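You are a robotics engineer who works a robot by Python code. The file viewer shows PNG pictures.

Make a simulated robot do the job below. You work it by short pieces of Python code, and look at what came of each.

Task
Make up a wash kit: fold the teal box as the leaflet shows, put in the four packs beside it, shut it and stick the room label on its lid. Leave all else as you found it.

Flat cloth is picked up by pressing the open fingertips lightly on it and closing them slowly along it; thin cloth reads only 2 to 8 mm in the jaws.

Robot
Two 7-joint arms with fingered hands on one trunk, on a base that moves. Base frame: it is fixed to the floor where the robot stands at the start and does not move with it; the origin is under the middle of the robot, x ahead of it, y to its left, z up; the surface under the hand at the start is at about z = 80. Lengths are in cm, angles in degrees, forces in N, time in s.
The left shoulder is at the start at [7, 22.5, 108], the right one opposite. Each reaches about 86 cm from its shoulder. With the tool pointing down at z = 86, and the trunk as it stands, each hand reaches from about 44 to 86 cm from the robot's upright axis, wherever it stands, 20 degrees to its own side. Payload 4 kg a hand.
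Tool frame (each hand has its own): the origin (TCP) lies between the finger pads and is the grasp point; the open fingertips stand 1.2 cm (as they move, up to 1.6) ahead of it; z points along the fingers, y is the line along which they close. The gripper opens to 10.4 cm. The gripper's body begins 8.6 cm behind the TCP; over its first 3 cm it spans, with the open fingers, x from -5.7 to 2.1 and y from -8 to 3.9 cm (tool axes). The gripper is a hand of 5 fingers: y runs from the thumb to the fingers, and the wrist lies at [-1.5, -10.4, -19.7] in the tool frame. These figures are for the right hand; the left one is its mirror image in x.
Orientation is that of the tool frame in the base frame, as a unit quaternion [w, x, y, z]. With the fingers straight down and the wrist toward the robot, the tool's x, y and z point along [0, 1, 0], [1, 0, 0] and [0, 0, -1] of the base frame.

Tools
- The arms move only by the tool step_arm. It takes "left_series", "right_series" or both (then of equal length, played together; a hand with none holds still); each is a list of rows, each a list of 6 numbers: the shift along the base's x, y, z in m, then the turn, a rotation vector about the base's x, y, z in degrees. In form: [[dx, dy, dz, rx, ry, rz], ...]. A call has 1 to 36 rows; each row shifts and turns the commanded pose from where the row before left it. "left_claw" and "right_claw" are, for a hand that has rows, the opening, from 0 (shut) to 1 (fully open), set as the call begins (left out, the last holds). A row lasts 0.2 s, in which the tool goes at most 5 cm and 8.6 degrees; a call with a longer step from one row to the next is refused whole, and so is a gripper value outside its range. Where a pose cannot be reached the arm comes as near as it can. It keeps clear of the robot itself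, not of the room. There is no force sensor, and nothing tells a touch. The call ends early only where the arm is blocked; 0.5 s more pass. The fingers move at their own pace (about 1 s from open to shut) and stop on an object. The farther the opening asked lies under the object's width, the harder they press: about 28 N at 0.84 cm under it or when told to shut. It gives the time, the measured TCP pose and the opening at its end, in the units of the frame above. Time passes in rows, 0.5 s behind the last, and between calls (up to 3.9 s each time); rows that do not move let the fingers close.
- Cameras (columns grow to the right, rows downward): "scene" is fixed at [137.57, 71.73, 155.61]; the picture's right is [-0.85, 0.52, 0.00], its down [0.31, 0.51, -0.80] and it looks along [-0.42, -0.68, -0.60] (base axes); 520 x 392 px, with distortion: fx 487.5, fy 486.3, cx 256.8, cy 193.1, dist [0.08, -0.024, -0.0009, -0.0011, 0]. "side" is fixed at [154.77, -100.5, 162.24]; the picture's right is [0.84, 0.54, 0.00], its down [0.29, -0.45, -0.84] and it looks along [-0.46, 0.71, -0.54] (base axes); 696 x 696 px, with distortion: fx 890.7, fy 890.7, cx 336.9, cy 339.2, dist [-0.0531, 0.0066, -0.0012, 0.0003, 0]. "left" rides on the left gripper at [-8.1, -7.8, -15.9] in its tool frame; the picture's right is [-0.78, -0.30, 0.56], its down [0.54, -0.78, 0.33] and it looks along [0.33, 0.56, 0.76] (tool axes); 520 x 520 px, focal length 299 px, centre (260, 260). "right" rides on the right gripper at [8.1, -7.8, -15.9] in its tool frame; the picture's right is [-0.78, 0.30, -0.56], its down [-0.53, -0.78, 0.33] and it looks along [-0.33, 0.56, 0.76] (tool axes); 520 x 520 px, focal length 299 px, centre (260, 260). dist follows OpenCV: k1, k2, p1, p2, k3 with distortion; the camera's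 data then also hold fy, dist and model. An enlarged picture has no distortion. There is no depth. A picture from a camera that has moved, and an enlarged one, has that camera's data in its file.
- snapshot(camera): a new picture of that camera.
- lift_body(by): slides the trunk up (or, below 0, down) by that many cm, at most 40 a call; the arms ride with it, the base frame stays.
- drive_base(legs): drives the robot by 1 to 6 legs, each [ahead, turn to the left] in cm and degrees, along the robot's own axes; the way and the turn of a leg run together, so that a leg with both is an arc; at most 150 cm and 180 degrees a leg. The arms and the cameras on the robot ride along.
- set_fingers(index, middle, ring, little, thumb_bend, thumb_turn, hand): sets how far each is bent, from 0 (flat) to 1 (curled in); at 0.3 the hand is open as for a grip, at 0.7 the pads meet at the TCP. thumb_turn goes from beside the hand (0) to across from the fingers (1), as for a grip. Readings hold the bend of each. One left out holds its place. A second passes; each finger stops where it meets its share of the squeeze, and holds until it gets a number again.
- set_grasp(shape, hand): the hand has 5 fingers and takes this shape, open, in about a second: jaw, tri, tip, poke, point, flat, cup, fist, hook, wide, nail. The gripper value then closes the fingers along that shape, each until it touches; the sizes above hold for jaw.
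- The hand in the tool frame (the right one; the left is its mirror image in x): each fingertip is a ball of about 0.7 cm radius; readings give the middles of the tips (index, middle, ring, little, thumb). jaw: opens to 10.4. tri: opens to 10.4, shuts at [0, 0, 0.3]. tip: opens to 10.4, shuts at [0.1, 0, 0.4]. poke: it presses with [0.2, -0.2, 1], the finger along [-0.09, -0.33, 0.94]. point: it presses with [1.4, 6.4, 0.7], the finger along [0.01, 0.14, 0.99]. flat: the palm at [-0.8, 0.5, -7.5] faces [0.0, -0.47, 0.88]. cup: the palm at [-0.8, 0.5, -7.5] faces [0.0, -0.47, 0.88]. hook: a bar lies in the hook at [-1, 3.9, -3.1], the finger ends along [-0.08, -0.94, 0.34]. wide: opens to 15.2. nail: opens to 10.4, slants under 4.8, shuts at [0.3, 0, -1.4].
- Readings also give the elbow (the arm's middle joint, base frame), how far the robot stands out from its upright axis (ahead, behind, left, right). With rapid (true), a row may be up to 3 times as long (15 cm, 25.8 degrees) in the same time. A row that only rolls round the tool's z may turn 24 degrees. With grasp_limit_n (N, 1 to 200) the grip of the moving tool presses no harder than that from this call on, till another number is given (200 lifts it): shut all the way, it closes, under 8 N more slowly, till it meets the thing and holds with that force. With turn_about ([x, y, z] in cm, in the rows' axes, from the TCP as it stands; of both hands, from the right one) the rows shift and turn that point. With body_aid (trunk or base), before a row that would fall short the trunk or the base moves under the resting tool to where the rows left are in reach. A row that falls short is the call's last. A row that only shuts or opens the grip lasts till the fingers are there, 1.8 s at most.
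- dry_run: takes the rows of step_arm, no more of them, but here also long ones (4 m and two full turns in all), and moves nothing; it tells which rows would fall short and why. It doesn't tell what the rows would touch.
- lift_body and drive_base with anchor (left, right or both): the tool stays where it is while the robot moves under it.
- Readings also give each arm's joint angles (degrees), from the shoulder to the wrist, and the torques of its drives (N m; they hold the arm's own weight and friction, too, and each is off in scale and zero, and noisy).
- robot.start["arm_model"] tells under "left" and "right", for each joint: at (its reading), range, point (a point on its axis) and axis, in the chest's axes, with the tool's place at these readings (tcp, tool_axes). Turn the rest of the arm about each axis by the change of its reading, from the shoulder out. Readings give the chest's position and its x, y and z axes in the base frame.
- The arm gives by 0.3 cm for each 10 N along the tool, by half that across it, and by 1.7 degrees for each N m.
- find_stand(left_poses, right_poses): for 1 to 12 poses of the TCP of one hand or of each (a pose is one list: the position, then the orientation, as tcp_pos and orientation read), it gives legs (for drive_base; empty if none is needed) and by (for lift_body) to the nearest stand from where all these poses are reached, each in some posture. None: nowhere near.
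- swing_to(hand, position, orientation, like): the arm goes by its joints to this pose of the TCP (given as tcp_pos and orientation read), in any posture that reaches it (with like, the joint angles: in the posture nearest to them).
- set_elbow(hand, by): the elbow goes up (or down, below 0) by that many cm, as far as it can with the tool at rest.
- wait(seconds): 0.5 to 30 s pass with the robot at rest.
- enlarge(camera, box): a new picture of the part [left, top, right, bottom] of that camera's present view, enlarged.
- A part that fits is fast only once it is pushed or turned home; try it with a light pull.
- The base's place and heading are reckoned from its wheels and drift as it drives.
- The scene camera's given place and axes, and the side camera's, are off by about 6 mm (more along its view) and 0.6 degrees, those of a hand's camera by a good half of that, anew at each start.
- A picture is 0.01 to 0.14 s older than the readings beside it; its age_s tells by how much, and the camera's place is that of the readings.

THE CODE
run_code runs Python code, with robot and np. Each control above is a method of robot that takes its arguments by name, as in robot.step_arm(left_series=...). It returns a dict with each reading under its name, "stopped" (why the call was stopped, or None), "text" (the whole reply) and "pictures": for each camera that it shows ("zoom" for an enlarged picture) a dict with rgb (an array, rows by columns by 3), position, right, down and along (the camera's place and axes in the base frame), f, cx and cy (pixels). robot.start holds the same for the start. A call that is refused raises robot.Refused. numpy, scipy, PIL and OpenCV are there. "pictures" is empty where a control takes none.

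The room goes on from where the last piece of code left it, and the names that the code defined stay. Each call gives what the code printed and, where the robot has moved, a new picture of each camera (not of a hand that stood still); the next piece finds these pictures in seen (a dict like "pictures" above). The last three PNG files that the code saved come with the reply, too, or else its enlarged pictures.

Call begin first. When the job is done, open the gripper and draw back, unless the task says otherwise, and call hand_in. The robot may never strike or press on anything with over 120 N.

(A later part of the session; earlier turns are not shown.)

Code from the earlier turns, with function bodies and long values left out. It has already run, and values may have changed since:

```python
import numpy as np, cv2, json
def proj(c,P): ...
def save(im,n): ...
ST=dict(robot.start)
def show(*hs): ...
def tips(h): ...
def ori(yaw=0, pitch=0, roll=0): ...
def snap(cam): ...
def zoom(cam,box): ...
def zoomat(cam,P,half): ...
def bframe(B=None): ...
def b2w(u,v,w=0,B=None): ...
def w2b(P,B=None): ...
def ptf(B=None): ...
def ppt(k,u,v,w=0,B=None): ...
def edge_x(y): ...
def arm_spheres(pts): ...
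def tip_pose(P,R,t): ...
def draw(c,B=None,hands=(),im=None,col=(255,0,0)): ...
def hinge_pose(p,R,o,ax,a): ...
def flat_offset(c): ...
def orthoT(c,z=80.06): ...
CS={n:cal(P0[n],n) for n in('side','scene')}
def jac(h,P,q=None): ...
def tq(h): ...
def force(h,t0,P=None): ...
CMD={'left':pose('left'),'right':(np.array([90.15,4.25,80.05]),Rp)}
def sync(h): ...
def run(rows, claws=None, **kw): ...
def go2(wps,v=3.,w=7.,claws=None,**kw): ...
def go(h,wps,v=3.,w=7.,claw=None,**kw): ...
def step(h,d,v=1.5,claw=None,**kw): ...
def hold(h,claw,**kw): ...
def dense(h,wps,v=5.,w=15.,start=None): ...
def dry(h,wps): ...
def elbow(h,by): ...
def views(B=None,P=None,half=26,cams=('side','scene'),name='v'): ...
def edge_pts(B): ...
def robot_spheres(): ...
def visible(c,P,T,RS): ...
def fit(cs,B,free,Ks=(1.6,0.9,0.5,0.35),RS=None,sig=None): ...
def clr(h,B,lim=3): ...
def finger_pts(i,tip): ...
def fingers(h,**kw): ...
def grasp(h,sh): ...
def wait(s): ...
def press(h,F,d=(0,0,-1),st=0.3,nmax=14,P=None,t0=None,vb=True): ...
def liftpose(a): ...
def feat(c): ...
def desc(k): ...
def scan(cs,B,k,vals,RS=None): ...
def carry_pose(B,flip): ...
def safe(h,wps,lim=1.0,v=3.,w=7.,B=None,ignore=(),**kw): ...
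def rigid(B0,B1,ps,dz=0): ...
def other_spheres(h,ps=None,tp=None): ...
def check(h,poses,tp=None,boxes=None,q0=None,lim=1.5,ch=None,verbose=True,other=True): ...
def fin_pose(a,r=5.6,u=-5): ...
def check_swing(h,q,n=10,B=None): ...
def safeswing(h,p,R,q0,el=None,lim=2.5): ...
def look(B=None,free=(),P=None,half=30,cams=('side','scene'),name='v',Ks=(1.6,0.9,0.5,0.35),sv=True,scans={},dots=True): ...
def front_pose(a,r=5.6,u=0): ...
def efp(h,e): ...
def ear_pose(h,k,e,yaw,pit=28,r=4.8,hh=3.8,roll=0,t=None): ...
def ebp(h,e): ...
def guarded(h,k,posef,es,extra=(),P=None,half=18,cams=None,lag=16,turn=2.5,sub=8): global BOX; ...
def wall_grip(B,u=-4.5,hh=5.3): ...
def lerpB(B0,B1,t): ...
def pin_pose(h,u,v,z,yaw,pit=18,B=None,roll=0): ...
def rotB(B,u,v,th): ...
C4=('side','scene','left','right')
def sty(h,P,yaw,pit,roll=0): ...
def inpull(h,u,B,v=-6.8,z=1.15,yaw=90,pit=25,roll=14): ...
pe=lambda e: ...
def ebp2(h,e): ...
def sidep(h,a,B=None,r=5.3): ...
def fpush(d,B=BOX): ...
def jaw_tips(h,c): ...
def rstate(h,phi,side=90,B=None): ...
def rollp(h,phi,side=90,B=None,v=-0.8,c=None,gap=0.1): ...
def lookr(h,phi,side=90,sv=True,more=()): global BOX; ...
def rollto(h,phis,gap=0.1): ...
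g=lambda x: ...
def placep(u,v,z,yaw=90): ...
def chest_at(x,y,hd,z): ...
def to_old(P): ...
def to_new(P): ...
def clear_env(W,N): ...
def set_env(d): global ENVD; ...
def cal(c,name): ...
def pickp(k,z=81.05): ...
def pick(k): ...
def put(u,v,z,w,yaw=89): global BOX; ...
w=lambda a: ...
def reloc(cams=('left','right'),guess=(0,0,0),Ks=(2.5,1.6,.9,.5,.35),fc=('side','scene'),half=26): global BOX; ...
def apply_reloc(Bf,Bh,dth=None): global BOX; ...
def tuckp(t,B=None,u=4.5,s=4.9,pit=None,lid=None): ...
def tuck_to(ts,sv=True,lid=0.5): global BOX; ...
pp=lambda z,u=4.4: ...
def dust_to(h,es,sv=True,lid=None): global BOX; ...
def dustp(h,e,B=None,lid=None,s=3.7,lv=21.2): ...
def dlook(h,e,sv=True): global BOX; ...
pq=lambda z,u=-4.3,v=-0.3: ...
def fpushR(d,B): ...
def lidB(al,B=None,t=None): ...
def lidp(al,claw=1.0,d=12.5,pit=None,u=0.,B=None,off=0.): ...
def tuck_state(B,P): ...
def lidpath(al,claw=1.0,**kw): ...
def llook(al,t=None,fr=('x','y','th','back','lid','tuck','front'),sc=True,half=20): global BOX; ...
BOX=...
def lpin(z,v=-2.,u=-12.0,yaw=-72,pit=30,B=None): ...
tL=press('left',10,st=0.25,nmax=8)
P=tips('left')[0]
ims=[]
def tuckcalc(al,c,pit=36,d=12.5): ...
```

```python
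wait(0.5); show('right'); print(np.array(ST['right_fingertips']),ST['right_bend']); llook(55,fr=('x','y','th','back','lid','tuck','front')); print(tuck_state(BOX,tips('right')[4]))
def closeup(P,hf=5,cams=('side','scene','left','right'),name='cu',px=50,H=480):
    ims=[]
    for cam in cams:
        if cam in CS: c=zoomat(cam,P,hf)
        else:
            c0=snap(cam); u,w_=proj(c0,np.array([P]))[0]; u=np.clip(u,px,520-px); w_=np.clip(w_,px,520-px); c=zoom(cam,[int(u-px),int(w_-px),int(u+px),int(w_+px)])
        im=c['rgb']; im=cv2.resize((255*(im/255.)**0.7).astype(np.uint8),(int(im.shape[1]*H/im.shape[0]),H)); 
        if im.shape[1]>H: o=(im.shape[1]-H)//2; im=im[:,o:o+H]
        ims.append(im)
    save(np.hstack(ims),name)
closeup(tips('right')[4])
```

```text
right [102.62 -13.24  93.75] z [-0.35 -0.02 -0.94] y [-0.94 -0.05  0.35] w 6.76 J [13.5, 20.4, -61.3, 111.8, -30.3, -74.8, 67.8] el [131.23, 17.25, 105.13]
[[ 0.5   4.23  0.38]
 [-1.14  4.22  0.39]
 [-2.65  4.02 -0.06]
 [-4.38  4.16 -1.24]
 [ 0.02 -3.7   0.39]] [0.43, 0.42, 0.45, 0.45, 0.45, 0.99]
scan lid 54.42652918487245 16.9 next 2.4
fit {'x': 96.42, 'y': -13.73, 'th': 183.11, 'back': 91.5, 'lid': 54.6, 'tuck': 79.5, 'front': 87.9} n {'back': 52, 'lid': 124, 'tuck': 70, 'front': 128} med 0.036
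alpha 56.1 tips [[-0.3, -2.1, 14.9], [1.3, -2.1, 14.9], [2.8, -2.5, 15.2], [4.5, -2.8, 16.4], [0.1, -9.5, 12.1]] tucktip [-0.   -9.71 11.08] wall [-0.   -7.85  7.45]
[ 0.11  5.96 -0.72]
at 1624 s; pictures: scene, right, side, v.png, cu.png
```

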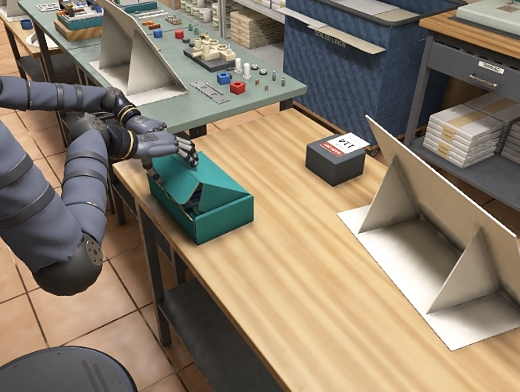

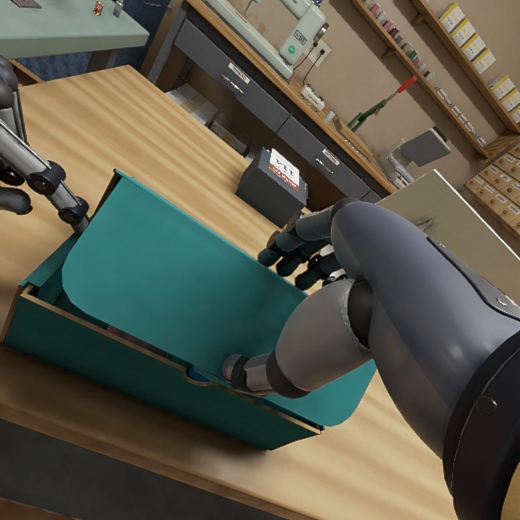

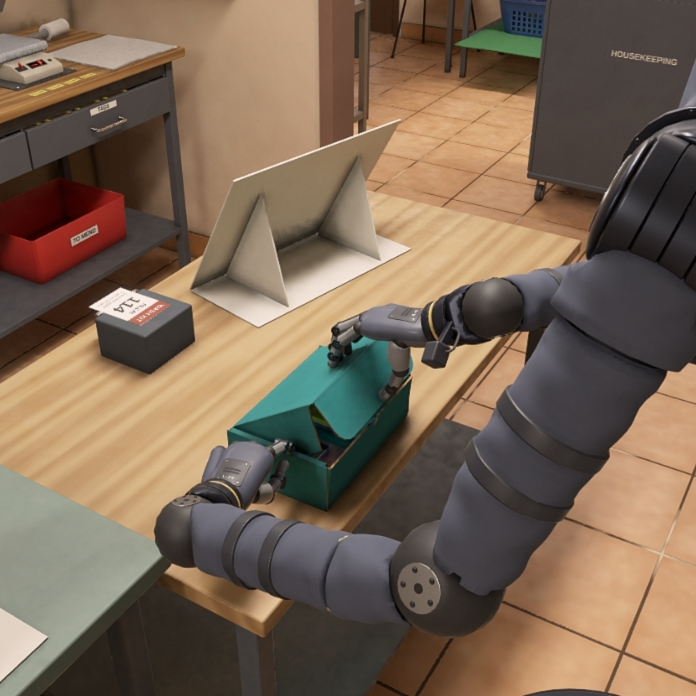

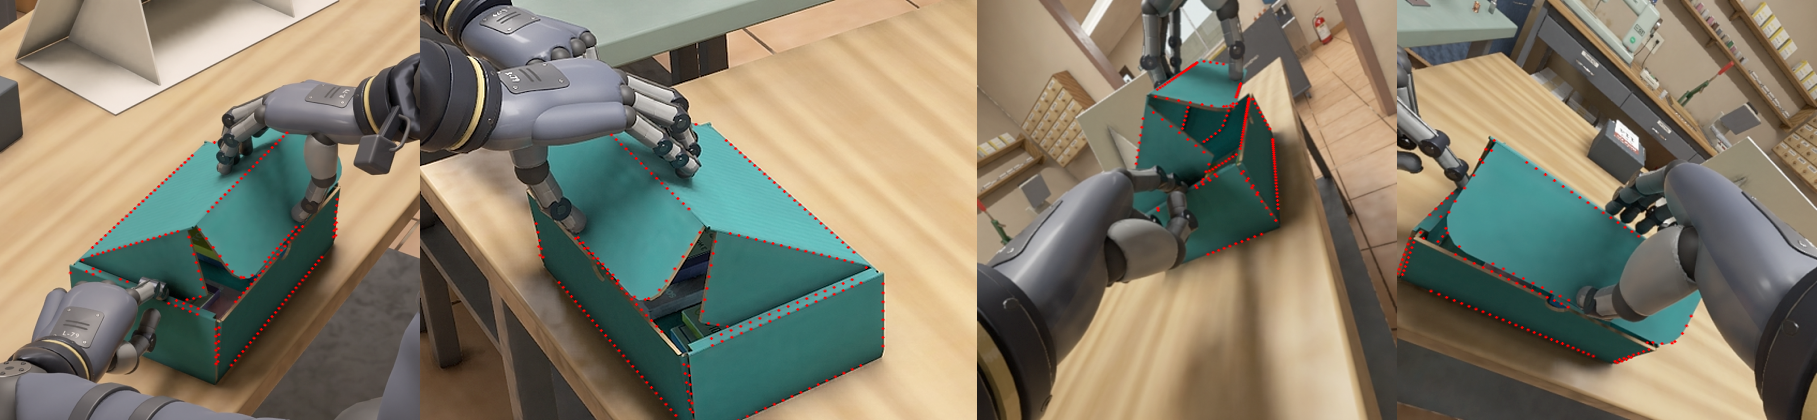

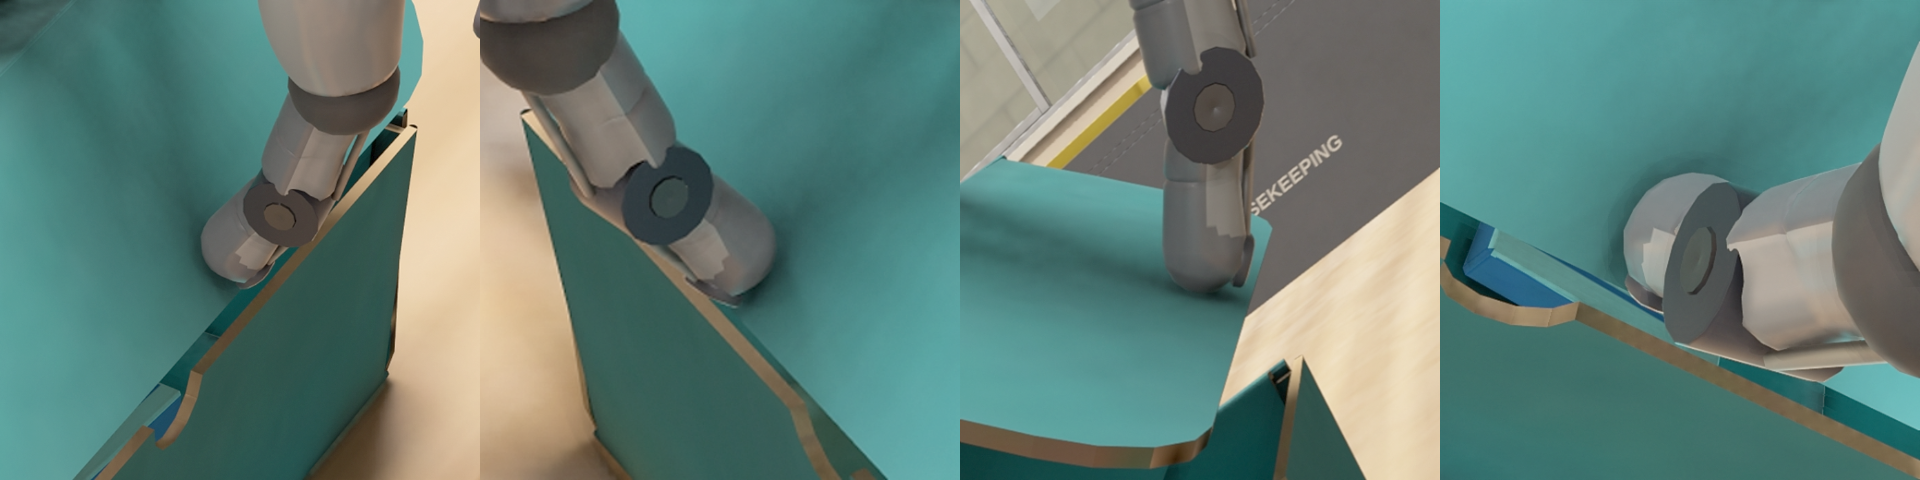

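```python
def lidm(al,pit,d=12.3,dy=0.,B=None):
    tp=np.array(ST['right_fingertips']); t=(tp[0]+tp[1])/2; t[0]=0; t[1]+=dy
    Bq=lidB(al,B); return tip_pose(ppt('lid',0,15.25+d,-0.825,Bq),ori(Bq['th']-180,pit),t)
def lid_d(B=None):
    R,t=ptf(B or BOX)['lid']; return [(R.T@(P-t)-[0,15.25,0]).round(2).tolist() for P in tips('right')[:3]]
print(lid_d())
go('right',[lidm(58,20,12.0,dy=-0.4)],v=0.5,claw=0.46); wait(1.0)
show('right'); print(np.array(ST['right_fingertips'])); llook(58,fr=('x','y','th','back','lid','tuck','front')); print(tuck_state(BOX,tips('right')[4]),lid_d())
```

```text
[[-0.33, 12.06, -0.71], [1.31, 12.06, -0.69], [2.82, 12.55, -0.79]]
right [102.45 -13.38  93.6 ] z [-0.35 -0.02 -0.94] y [-0.94 -0.05  0.35] w 4.32 J [13.5, 20.2, -61.3, 111.3, -30.3, -74.5, 67.9] el [131.78, 17.0, 105.52]
[[ 0.6   2.83  0.41]
 [-1.14  2.95  0.28]
 [-2.73  2.73  0.11]
 [-4.28  2.69 -1.12]
 [ 0.02 -2.49  0.24]]
scan lid 59.46989544952967 14.5 next 2.6
fit {'x': 96.39, 'y': -13.75, 'th': 183.18, 'back': 91.6, 'lid': 59.8, 'tuck': 80.0, 'front': 87.6} n {'back': 69, 'lid': 124, 'tuck': 116, 'front': 68} med 0.044
alpha 61.4 tips [[-0.6, -3.3, 14.2], [1.2, -3.2, 14.4], [2.8, -3.5, 14.4], [4.3, -4.0, 15.6], [-0.0, -8.3, 12.5]] tucktip [ 0.   -9.94  9.44] wall [-0.   -7.89  7.45]
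[-0.    3.39 -0.77] [[-0.55, 12.63, -0.7], [1.19, 12.66, -0.86], [2.77, 12.93, -0.8]]
at 1626 s; pictures: scene, right, side, v.png
```

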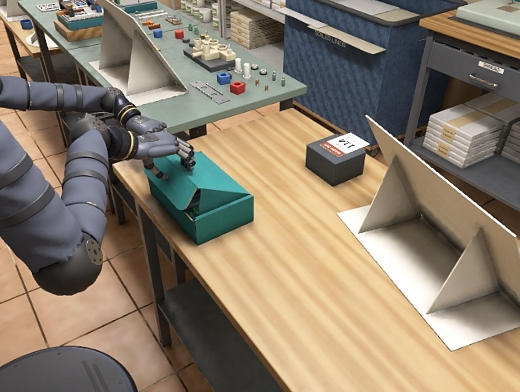

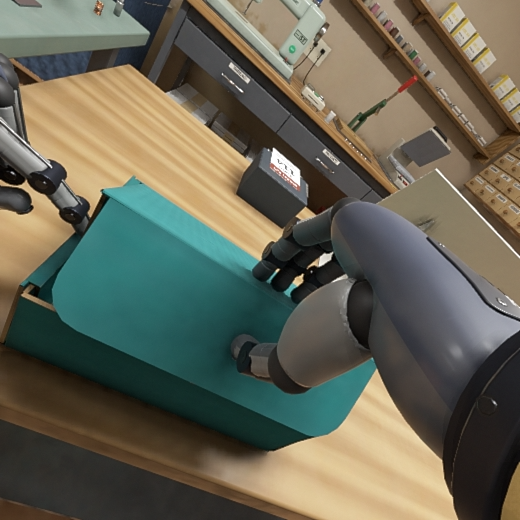

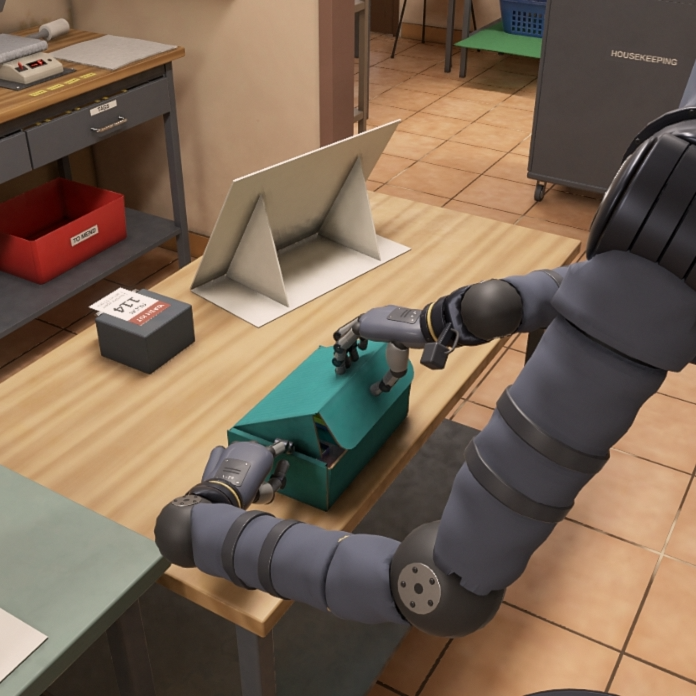

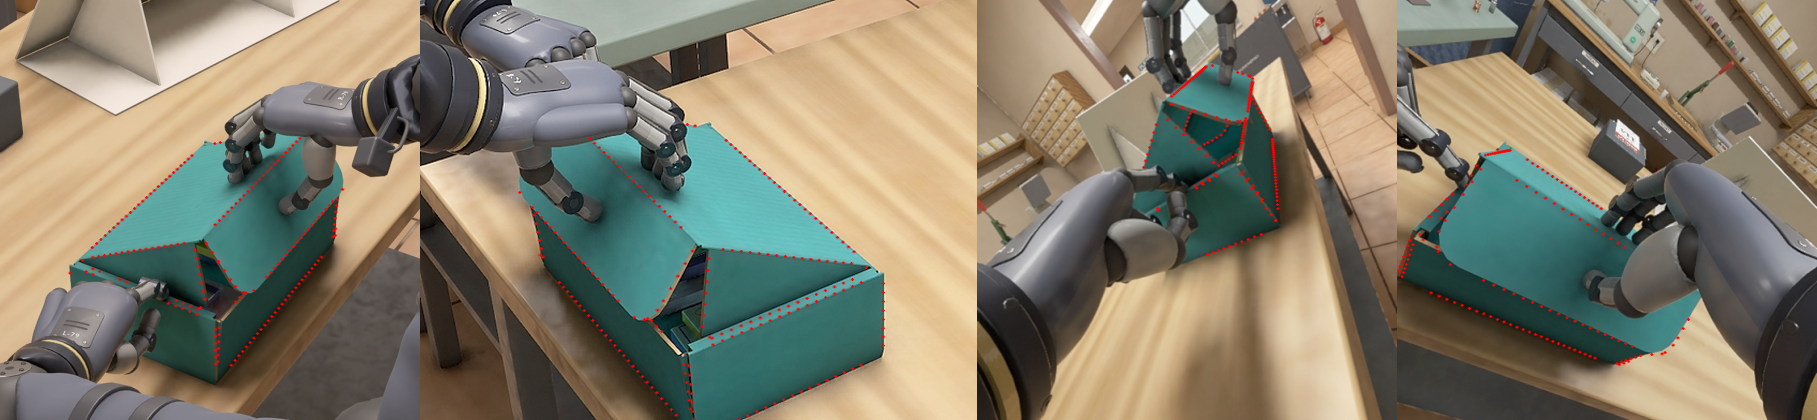

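```python
def tc2(al,pit,d):
    p,R=lidm(al,pit,d); th=p+R@np.array(ST['right_fingertips'][4])
    ts=[t for t in np.arange(60,135,.25) if tuck_state(lidB(al,t=t),th)[2]<=-0.78]
    t=max(ts[0],77.5); Bt=lidB(al,t=t)
    print('al',al,'pit',pit,'d',d,'thumb',w2b(th,BOX)[1:].round(1),'t',ts[0],'s',tuck_state(Bt,th)[1].round(1),'tip',w2b(ppt('tuck',0,36.95,-.125,Bt),BOX)[1:].round(2))
    return p,R
for pit,d in ((20,12.65),(26,12.6),(32,12.55),(38,12.5),(41,12.5),(44,12.5),(38,12.2)): 
    p,R=tc2(61.4,pit,d); check('right',[(p,R)],boxes=[lidB(61.4,t=103)],lim=1.0)
```

```text
al 61.4 pit 20 d 12.65 thumb [-8.3 12.6] t 79.5 s 3.3 tip [-9.98  9.48]
0 [102.4 -13.4  93.7] ik 0.0 [ 14  20 -61 111 -29 -74  67] el [131.  17. 105.] {'lid': (-0.06, 'index3')}
al 61.4 pit 26 d 12.6 thumb [-8.1 12. ] t 88.25 s 3.5 tip [-9.14  8.87]
0 [102.3 -13.4  93.3] ik 0.0 [ 12  21 -63 110 -38 -71  73] el [132.  18. 105.] {'lid': (-0.06, 'index3'), 'tuck': (0.87, 'thumb3')}
al 61.4 pit 32 d 12.55 thumb [-7.8 11.5] t 96.25 s 3.7 tip [-8.3   8.44]
0 [102.2 -13.4  93. ] ik 0.0 [ 11  22 -66 107 -47 -68  79] el [133.  18. 105.] {'lid': (-0.06, 'index3'), 'tuck': (0.43, 'thumb3')}
al 61.4 pit 38 d 12.5 thumb [-7.4 11. ] t 103.5 s 4.0 tip [-7.49  8.15]
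0 [102.  -13.4  92.7] ik 0.0 [ 11  22 -69 104 -56 -68  87] el [133.  18. 105.] {'lid': (-0.06, 'index3'), 'tuck': (-0.05, 'thumb3')}
al 61.4 pit 41 d 12.5 thumb [-7.2 10.8] t 106.75 s 4.1 tip [-7.11  8.05]
0 [101.9 -13.4  92.6] ik 0.0 [ 12  22 -70 102 -60 -68  91] el [133.  18. 105.] {'lid': (-0.05, 'index3'), 'tuck': (-0.27, 'thumb3')}
al 61.4 pit 44 d 12.5 thumb [-7.  10.6] t 109.75 s 4.3 tip [-6.76  7.98]
0 [101.8 -13.4  92.5] ik 0.0 [ 13  22 -73  99 -64 -69  95] el [132.  18. 105.] {'lid': (-0.06, 'ring3'), 'tuck': (-0.51, 'thumb3')}
al 61.4 pit 38 d 12.2 thumb [-7.1 10.9] t 107.75 s 4.0 tip [-7.    8.02]
0 [101.7 -13.5  92.6] ik 0.0 [ 12  22 -69 103 -56 -67  87] el [133.  18. 105.] {'lid': (-0.06, 'index3'), 'tuck': (-0.34, 'thumb3')}
at 1626 s; pictures: none, as the robot has not moved
```

```python
go('right',[lidm(61.4,26,12.6),lidm(61.4,32,12.55),lidm(61.4,38,12.5)],v=0.5,w=2.5)
show('right'); print(np.array(ST['right_fingertips']))
BOX=look(lidB(61.4,t=102),['x','y','th','back','lid','tuck','front'],P=b2w(0,-3,8),half=17,cams=C4,scans={'tuck':(84,112)},Ks=(1.0,.6,.35))
def rep():
    print('alpha %.1f'%(BOX['back']-90+BOX['lid']),'tucktip',w2b(ppt('tuck',0,36.95,-.125,BOX),BOX).round(2),'wall',w2b(ppt('front',0,-15.15,.125,BOX),BOX).round(2),'thumb',tuck_state(BOX,tips('right')[4]),lid_d(),'pin',w2b(tips('left')[0],BOX),force('left',tL))
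rep(); closeup(b2w(-8,-7.7,7.8),hf=4,cams=('side','left','right'),px=40,H=600)
```

```text
right [102.16 -13.49  92.87] z [-0.61 -0.03 -0.79] y [-0.79 -0.04  0.61] w 4.94 J [9.8, 21.3, -66.8, 103.9, -56.9, -67.0, 85.7] el [133.29, 17.71, 104.79]
[[ 0.56  3.08  0.38]
 [-1.06  2.98  0.41]
 [-2.66  3.09 -0.06]
 [-4.34  3.39 -1.2 ]
 [-0.02 -3.37  0.34]]
scan tuck 96.0 7.1 next 3.7
fit {'x': 96.4, 'y': -13.75, 'th': 183.2, 'back': 91.7, 'lid': 63.7, 'tuck': 91.5, 'front': 87.5} n {'back': 52, 'lid': 115, 'tuck': 115, 'front': 39} med 0.045
alpha 65.5 tucktip [-0.   -8.85  7.52] wall [ 0.   -7.9   7.45] thumb [-0.07  3.78 -0.72] [[-0.59, 12.49, -1.9], [1.03, 12.51, -1.79], [2.63, 12.89, -2.09]] pin [-11.81  -2.16   8.33] [ 0.65 -0.93 14.91]
at 1628 s; pictures: scene, right, left, side, v.png, cu.png
```

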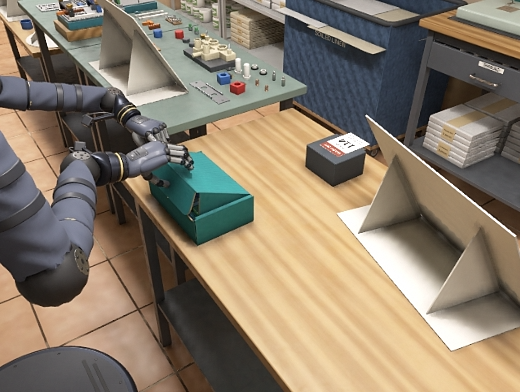

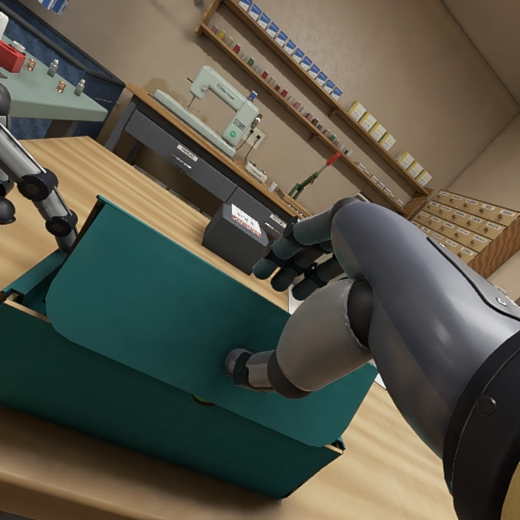

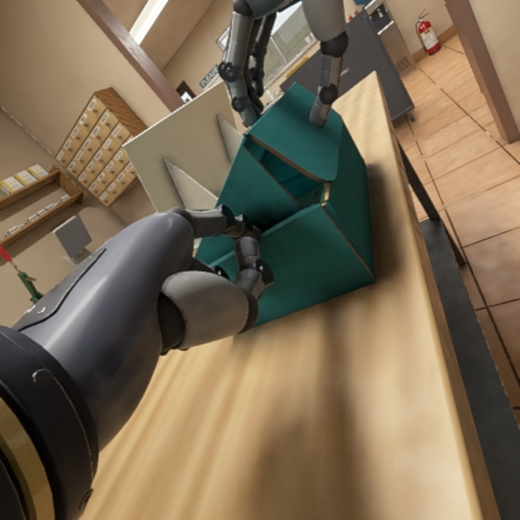

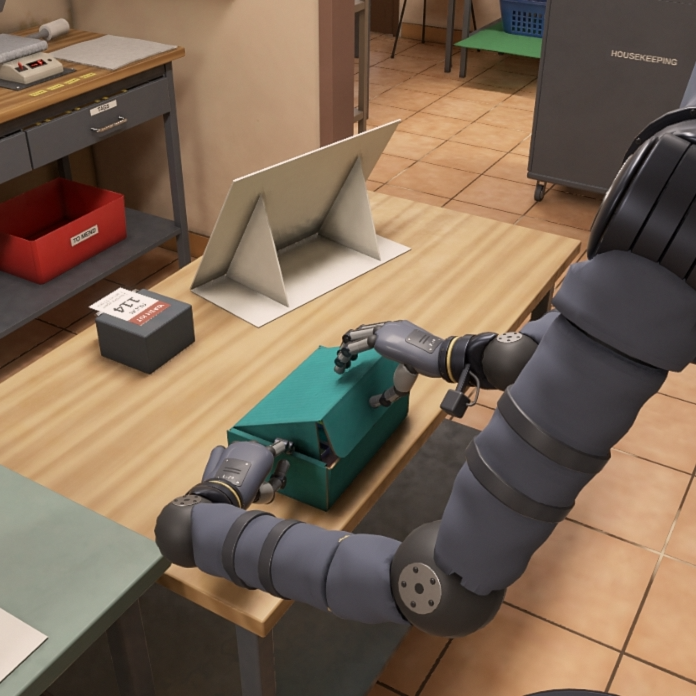

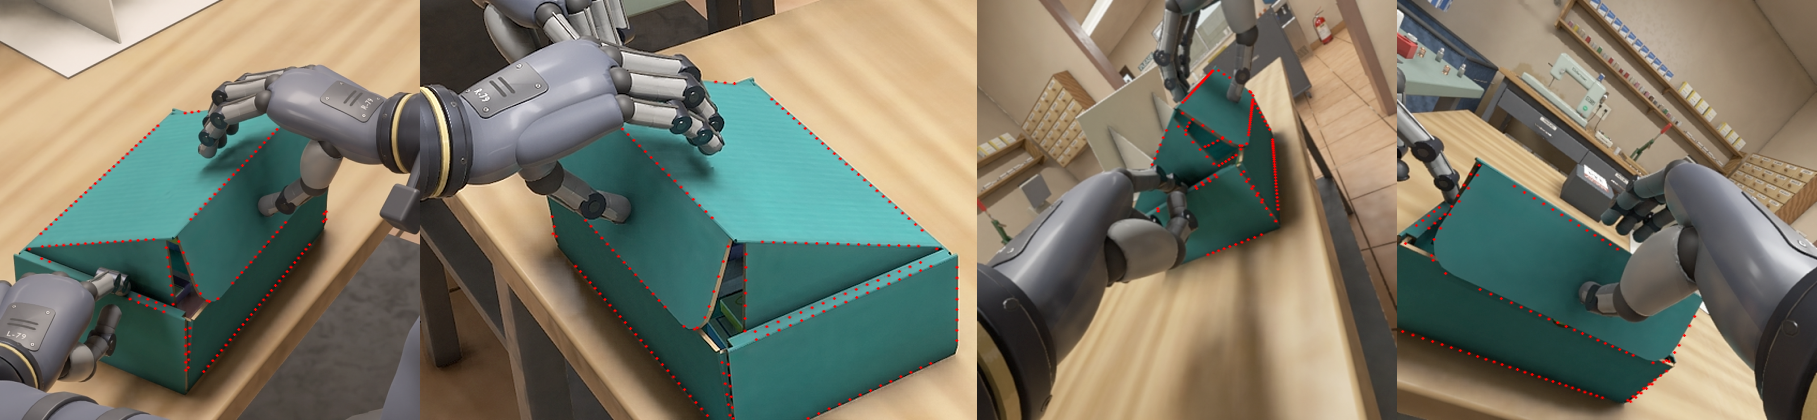

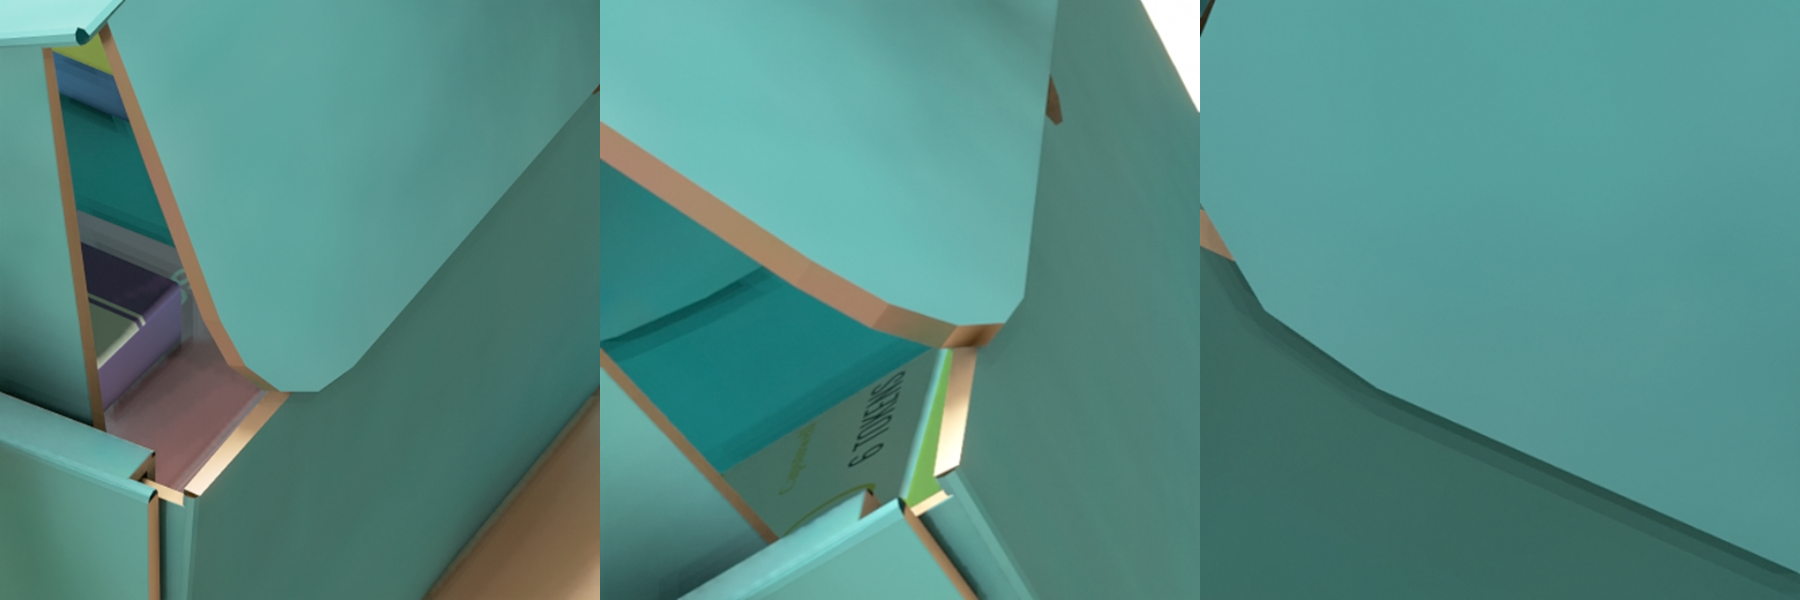

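```python
def thumb_for(al,t,s): return ppt('tuck',0,30.15+s,-0.75,lidB(al,t=t))
th=tips('right')[4]; tg=thumb_for(61.5,103.5,3.8); print(w2b(th,BOX),w2b(tg,BOX))
M=bframe(BOX)[1]; d=M.T@(tg-th)
step('right',[0,0,d[2]+0.15],v=0.4); step('right',M[:,1]*(d[1]+0.1),v=0.3)
BOX=look(lidB(61.4,t=102),['x','y','th','back','lid','tuck','front'],P=b2w(0,-3,8),half=17,cams=C4,scans={'lid':(52,66),'tuck':(88,112)},Ks=(1.0,.6,.35))
rep(); closeup(b2w(-8,-7.7,7.8),hf=4,cams=('side','left','right'),px=40,H=600)
```

```text
[-0.07 -8.22 10.53] [-0.   -7.33 11.18]
scan lid 59.0 12.6 next 0.0
scan tuck 88.0 14.6 next 11.8
fit {'x': 96.37, 'y': -13.73, 'th': 183.26, 'back': 91.7, 'lid': 59.4, 'tuck': 87.2, 'front': 87.6} n {'back': 52, 'lid': 113, 'tuck': 88, 'front': 100} med 0.04
alpha 61.1 tucktip [ 0.   -9.24  9.04] wall [-0.   -7.89  7.45] thumb [-0.12  3.67  0.39] [[-0.66, 12.1, -2.17], [0.96, 12.13, -2.06], [2.56, 12.53, -2.34]] pin [-11.87  -2.14   8.33] [ 0.02 -1.11 14.79]
at 1630 s; pictures: scene, right, side, v.png, cu.png
```

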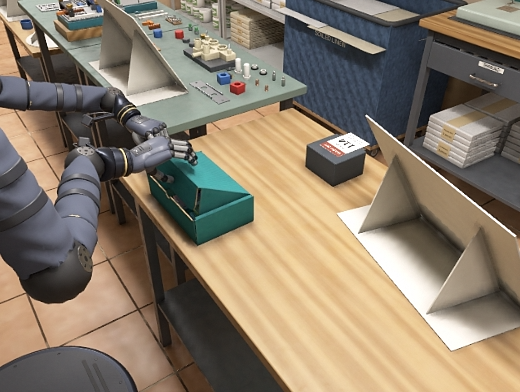

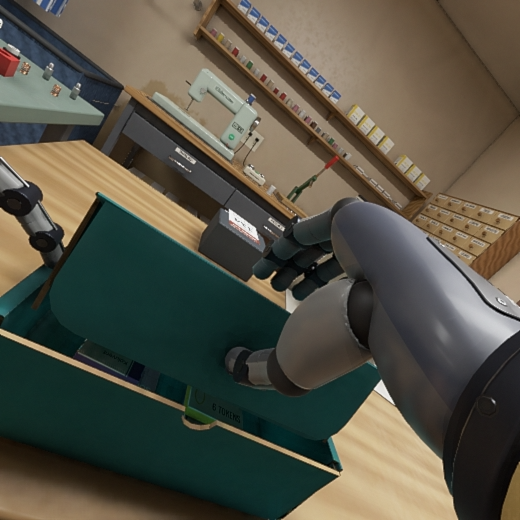

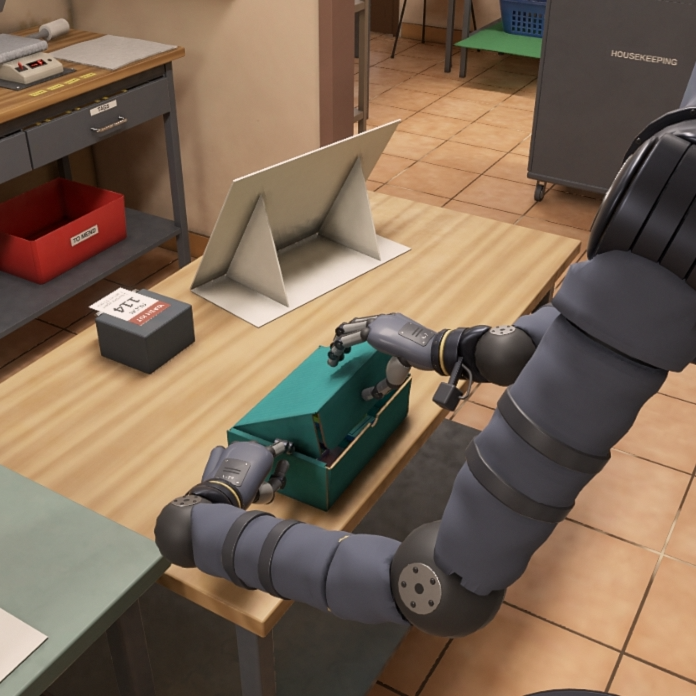

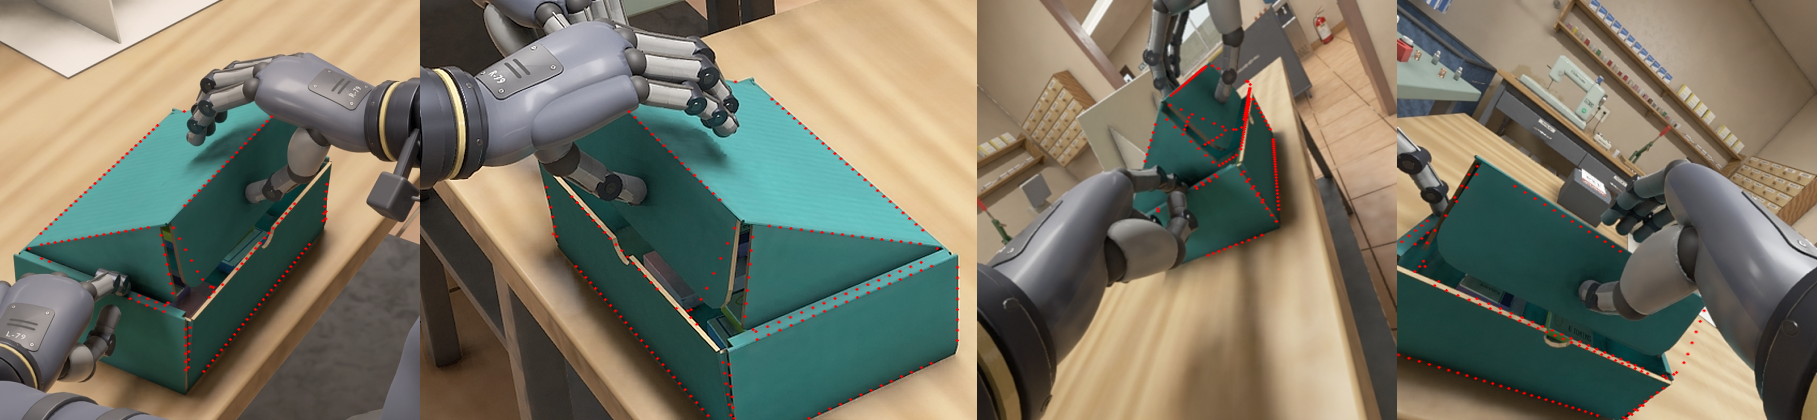

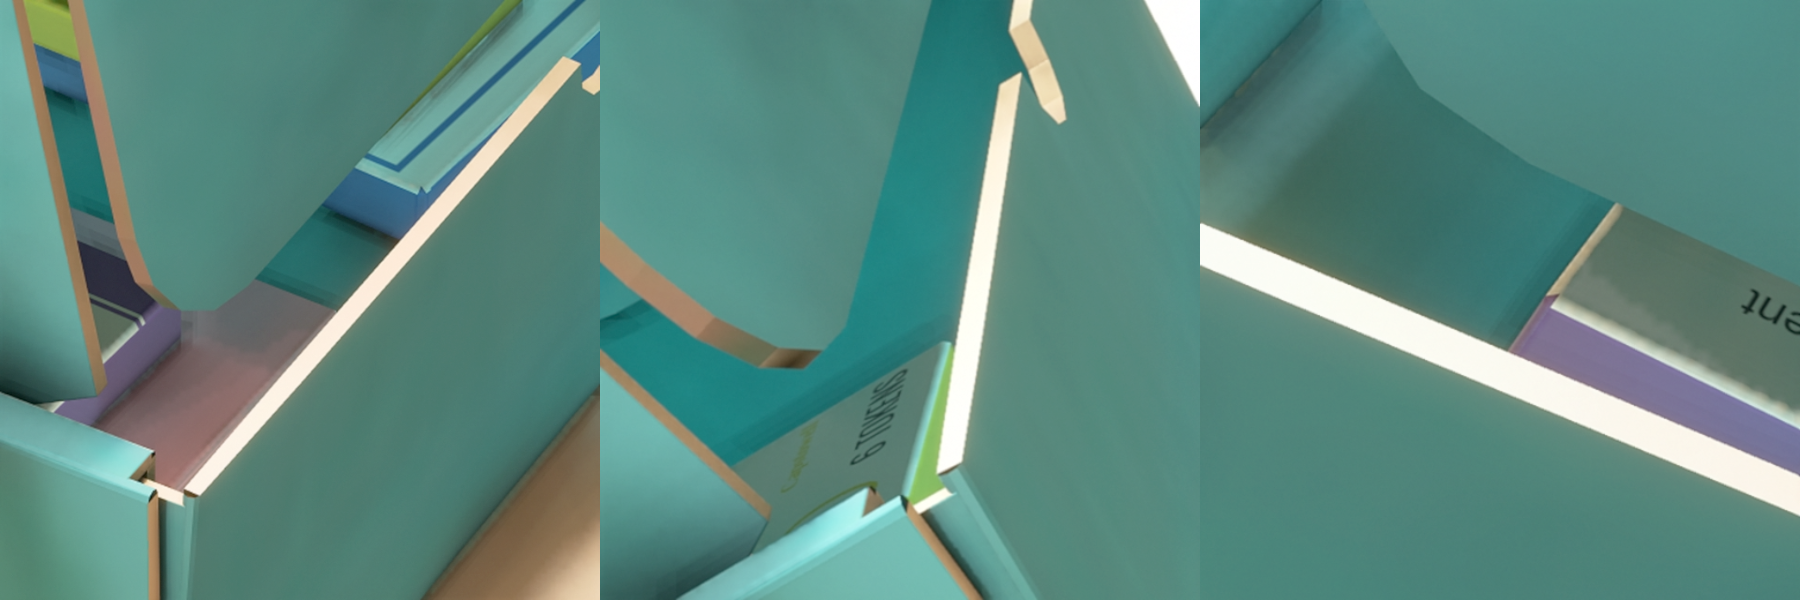

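```python
BOX=look(lidB(61.1,t=105),['lid','tuck'],P=b2w(0,-3,8),half=17,cams=C4,Ks=(.6,.35),sv=False); rep()
s0=tuck_state(BOX,tips('right')[4])[1]; t0_=BOX['tuck']; a0=BOX['back']-90+BOX['lid']
off=tips('right')[4]-thumb_for(a0,t0_,s0)
tpT=np.array(ST['right_fingertips'][4]); pc,Rc=CMD['right']; corr_=(pc+Rc@tpT)-tips('right')[4]
def thp(al,t,pit): return tip_pose(thumb_for(al,t,s0)+off+corr_,ori(BOX['th']-180,pit),tpT)
wps=[thp(64,min(t0_,104),36),thp(67.5,102,33)]
for w_,(al,t) in zip(wps,((64,104),(67.5,102))): check('right',[w_],boxes=[lidB(al,t=t)],lim=1.5); print(w2b(ppt('tuck',0,36.95,-.125,lidB(al,t=t)),BOX))
go('right',wps,v=0.4,w=2)
BOX=look(lidB(67.5,t=102),['back','lid','tuck','front'],P=b2w(0,-3,8),half=17,cams=C4,Ks=(.8,.6,.35))
rep(); closeup(b2w(-8,-7.7,7.8),hf=4,cams=('side','left','right'),px=40,H=600)
```

```text
fit {'lid': 59.4, 'tuck': 106.0} n {'lid': 112, 'tuck': 101} med 0.052
alpha 61.1 tucktip [ 0.   -7.21  8.16] wall [-0.   -7.89  7.45] thumb [-0.12  3.6  -0.81] [[-0.66, 12.1, -2.17], [0.96, 12.13, -2.06], [2.56, 12.53, -2.34]] pin [-11.87  -2.14   8.33] [ 0.02 -1.11 14.79]
0 [101.2 -13.5  92.8] ik 0.0 [ 11  21 -66 104 -53 -66  83] el [133.  18. 105.] {'lid': (0.92, 'middle3'), 'tuck': (-0.14, 'thumb3')}
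[-0.   -7.45  7.45]
0 [101.4 -13.5  91.8] ik 0.0 [ 11  21 -65 103 -49 -66  82] el [133.  18. 105.] {'lid': (0.53, 'middle3'), 'tuck': (-0.14, 'thumb3')}
[-0.   -7.65  6.59]
fit {'back': 91.6, 'lid': 64.3, 'tuck': 101.0, 'front': 88.0} n {'back': 69, 'lid': 109, 'tuck': 68, 'front': 112} med 0.05
alpha 65.9 tucktip [-0.   -7.78  7.03] wall [ 0.   -7.83  7.45] thumb [-0.19  3.99 -0.6 ] [[-0.68, 11.29, -1.15], [0.94, 11.33, -1.05], [2.54, 11.67, -1.39]] pin [-11.95  -1.94   8.19] [ 0.71 -1.59 14.3 ]
at 1632 s; pictures: scene, right, left, side, v.png, cu.png
```

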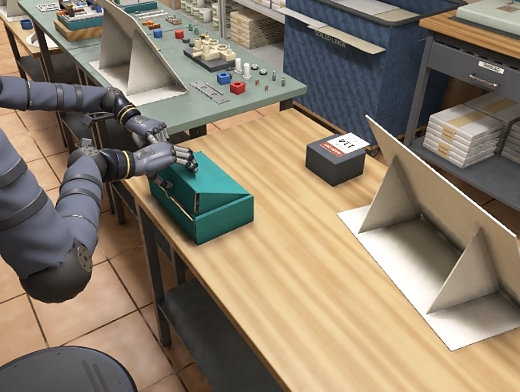

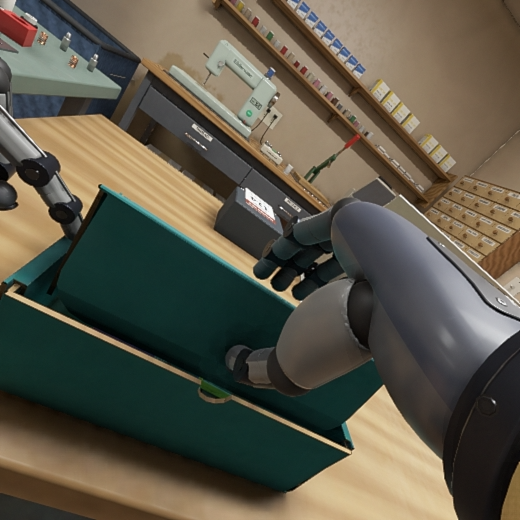

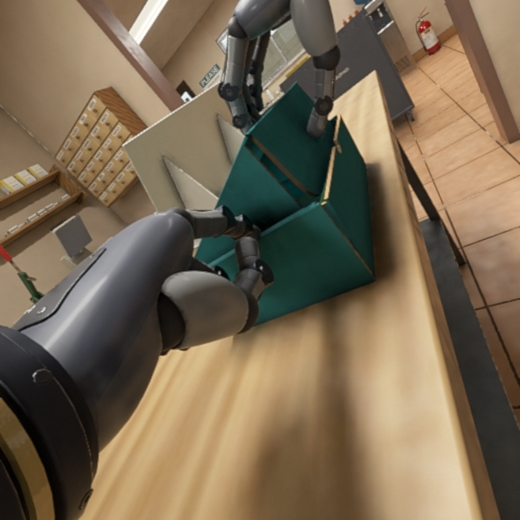

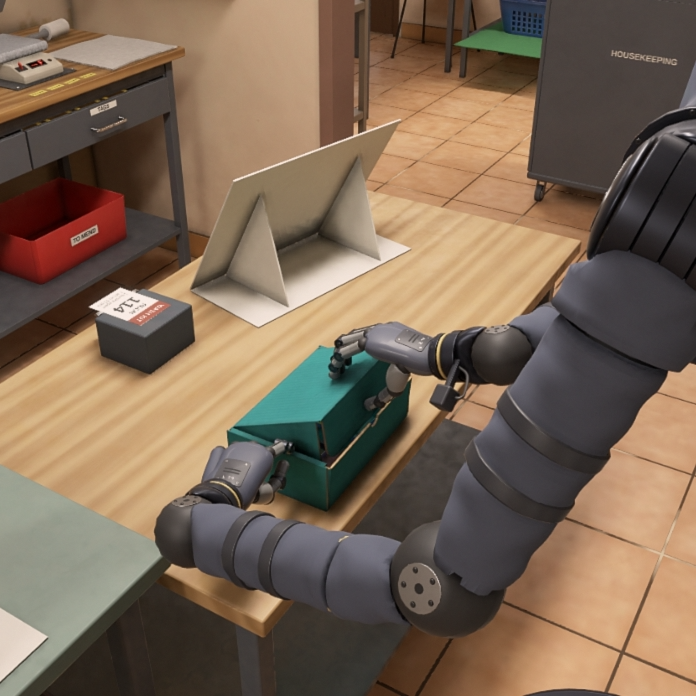

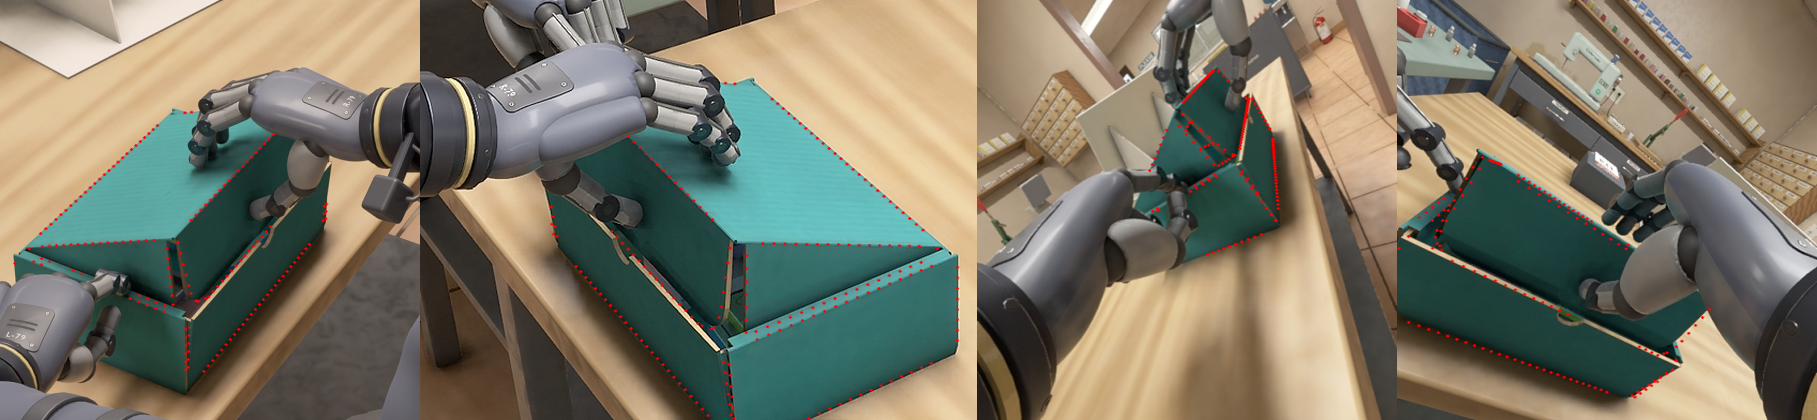

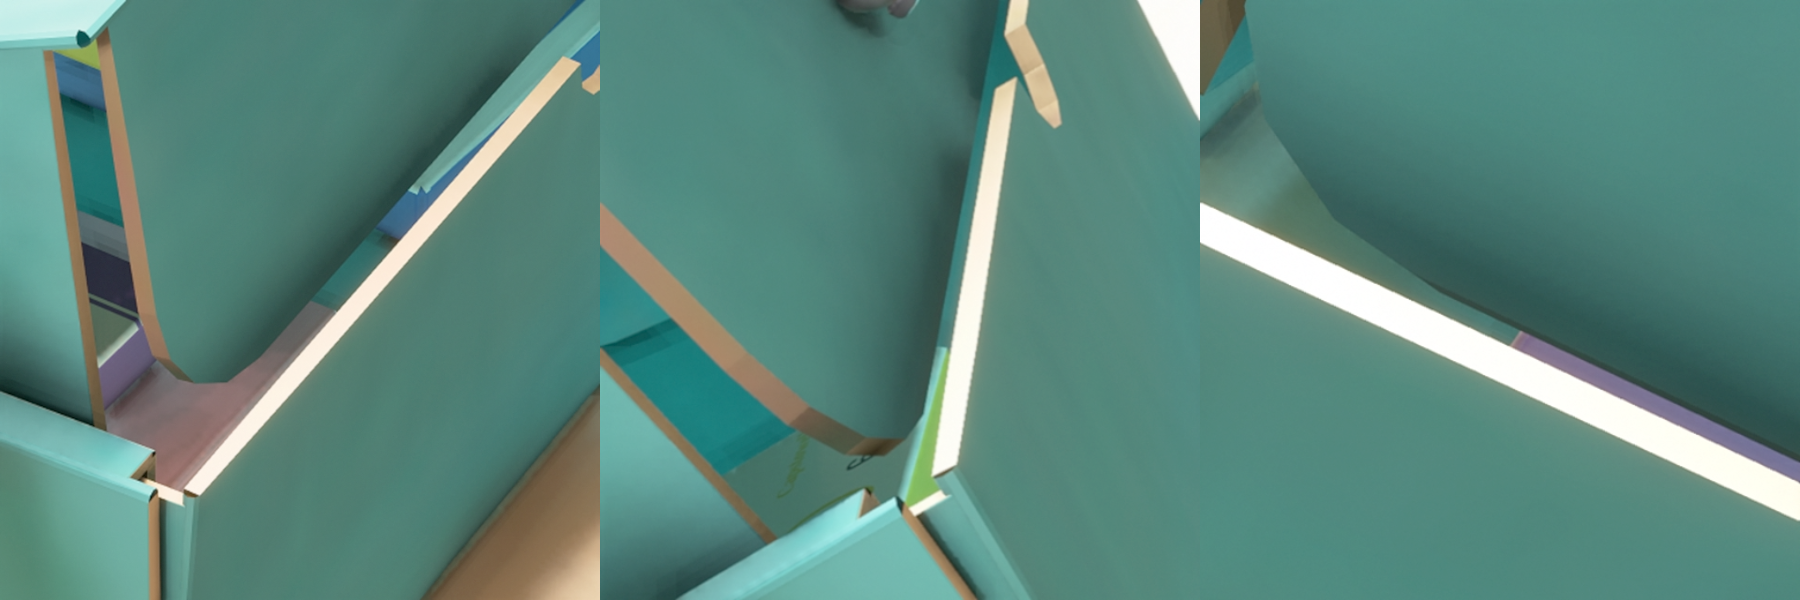

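```python
wps=[lidm(68.5,31,11.3),lidm(71,25,11.4),lidm(75,14,11.6)]
for w_,(al,t) in zip(wps,((68.5,101),(71,99),(75,96))): check('right',[w_],boxes=[lidB(al,t=t)],lim=1.5)
go('right',wps,v=0.5,w=3)
M=bframe(BOX)[1]
go('left',[(CMD['left'][0]+np.array([0,0,1.4])-M[:,0]*0.15,None),(CMD['left'][0]+np.array([0,0,3.0])-M[:,0]*3.5,None)],v=1.2)
go('right',[lidm(80,7,11.8),lidm(86,2,12.0)],v=0.5,w=3)
BOX=look(lidB(86,t=91),['x','y','th','back','lid','front'],P=b2w(0,-3,6),half=17,cams=C4,Ks=(.8,.6,.35))
rep(); show(); closeup(b2w(-9,-7.7,7.8),hf=4,cams=('side','left','right'),px=40,H=600)
```

```text
0 [101.9 -13.4  91.2] ik 0.0 [ 11  21 -65 104 -47 -66  80] el [133.  18. 105.] {'front': (1.14, 'thumb3'), 'lid': (-0.02, 'middle3'), 'tuck': (0.21, 'thumb3')}
0 [102.3 -13.4  91.1] ik 0.0 [ 12  21 -64 106 -39 -68  75] el [133.  17. 105.] {'front': (1.42, 'thumb3'), 'lid': (-0.02, 'middle3'), 'tuck': (0.74, 'thumb3')}
0 [102.9 -13.4  91. ] ik 0.0 [ 15  20 -61 108 -23 -74  67] el [131.  17. 106.] {'lid': (-0.01, 'middle3')}
fit {'x': 96.35, 'y': -13.76, 'th': 183.14, 'back': 91.8, 'lid': 85.7, 'front': 88.6} n {'back': 85, 'lid': 157, 'front': 113} med 0.048
alpha 87.5 tucktip [-0.   -7.72  1.41] wall [-0.   -7.75  7.45] thumb [ 0.07 -1.01 -3.21] [[-0.42, 11.89, -1.31], [1.24, 11.94, -1.35], [2.8, 11.95, -1.82]] pin [-15.15  -2.37  10.31] [-0.27  1.15 -0.29]
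left [ 99.84 -34.47  87.16] z [-0.16  0.47 -0.87] y [-0.27  0.82  0.5 ] w 0.0 J [14.1, 28.5, -18.0, 68.4, 102.3, -66.7, -95.3] el [134.14, -52.55, 107.78]
right [103.8  -13.22  89.7 ] z [-0.04  0.   -1.  ] y [-1.   -0.05  0.04] w 4.74 J [16.3, 17.8, -57.1, 106.4, -10.4, -79.4, 59.8] el [129.98, 15.95, 105.32]
at 1638 s; pictures: scene, right, left, side, v.png, cu.png
```

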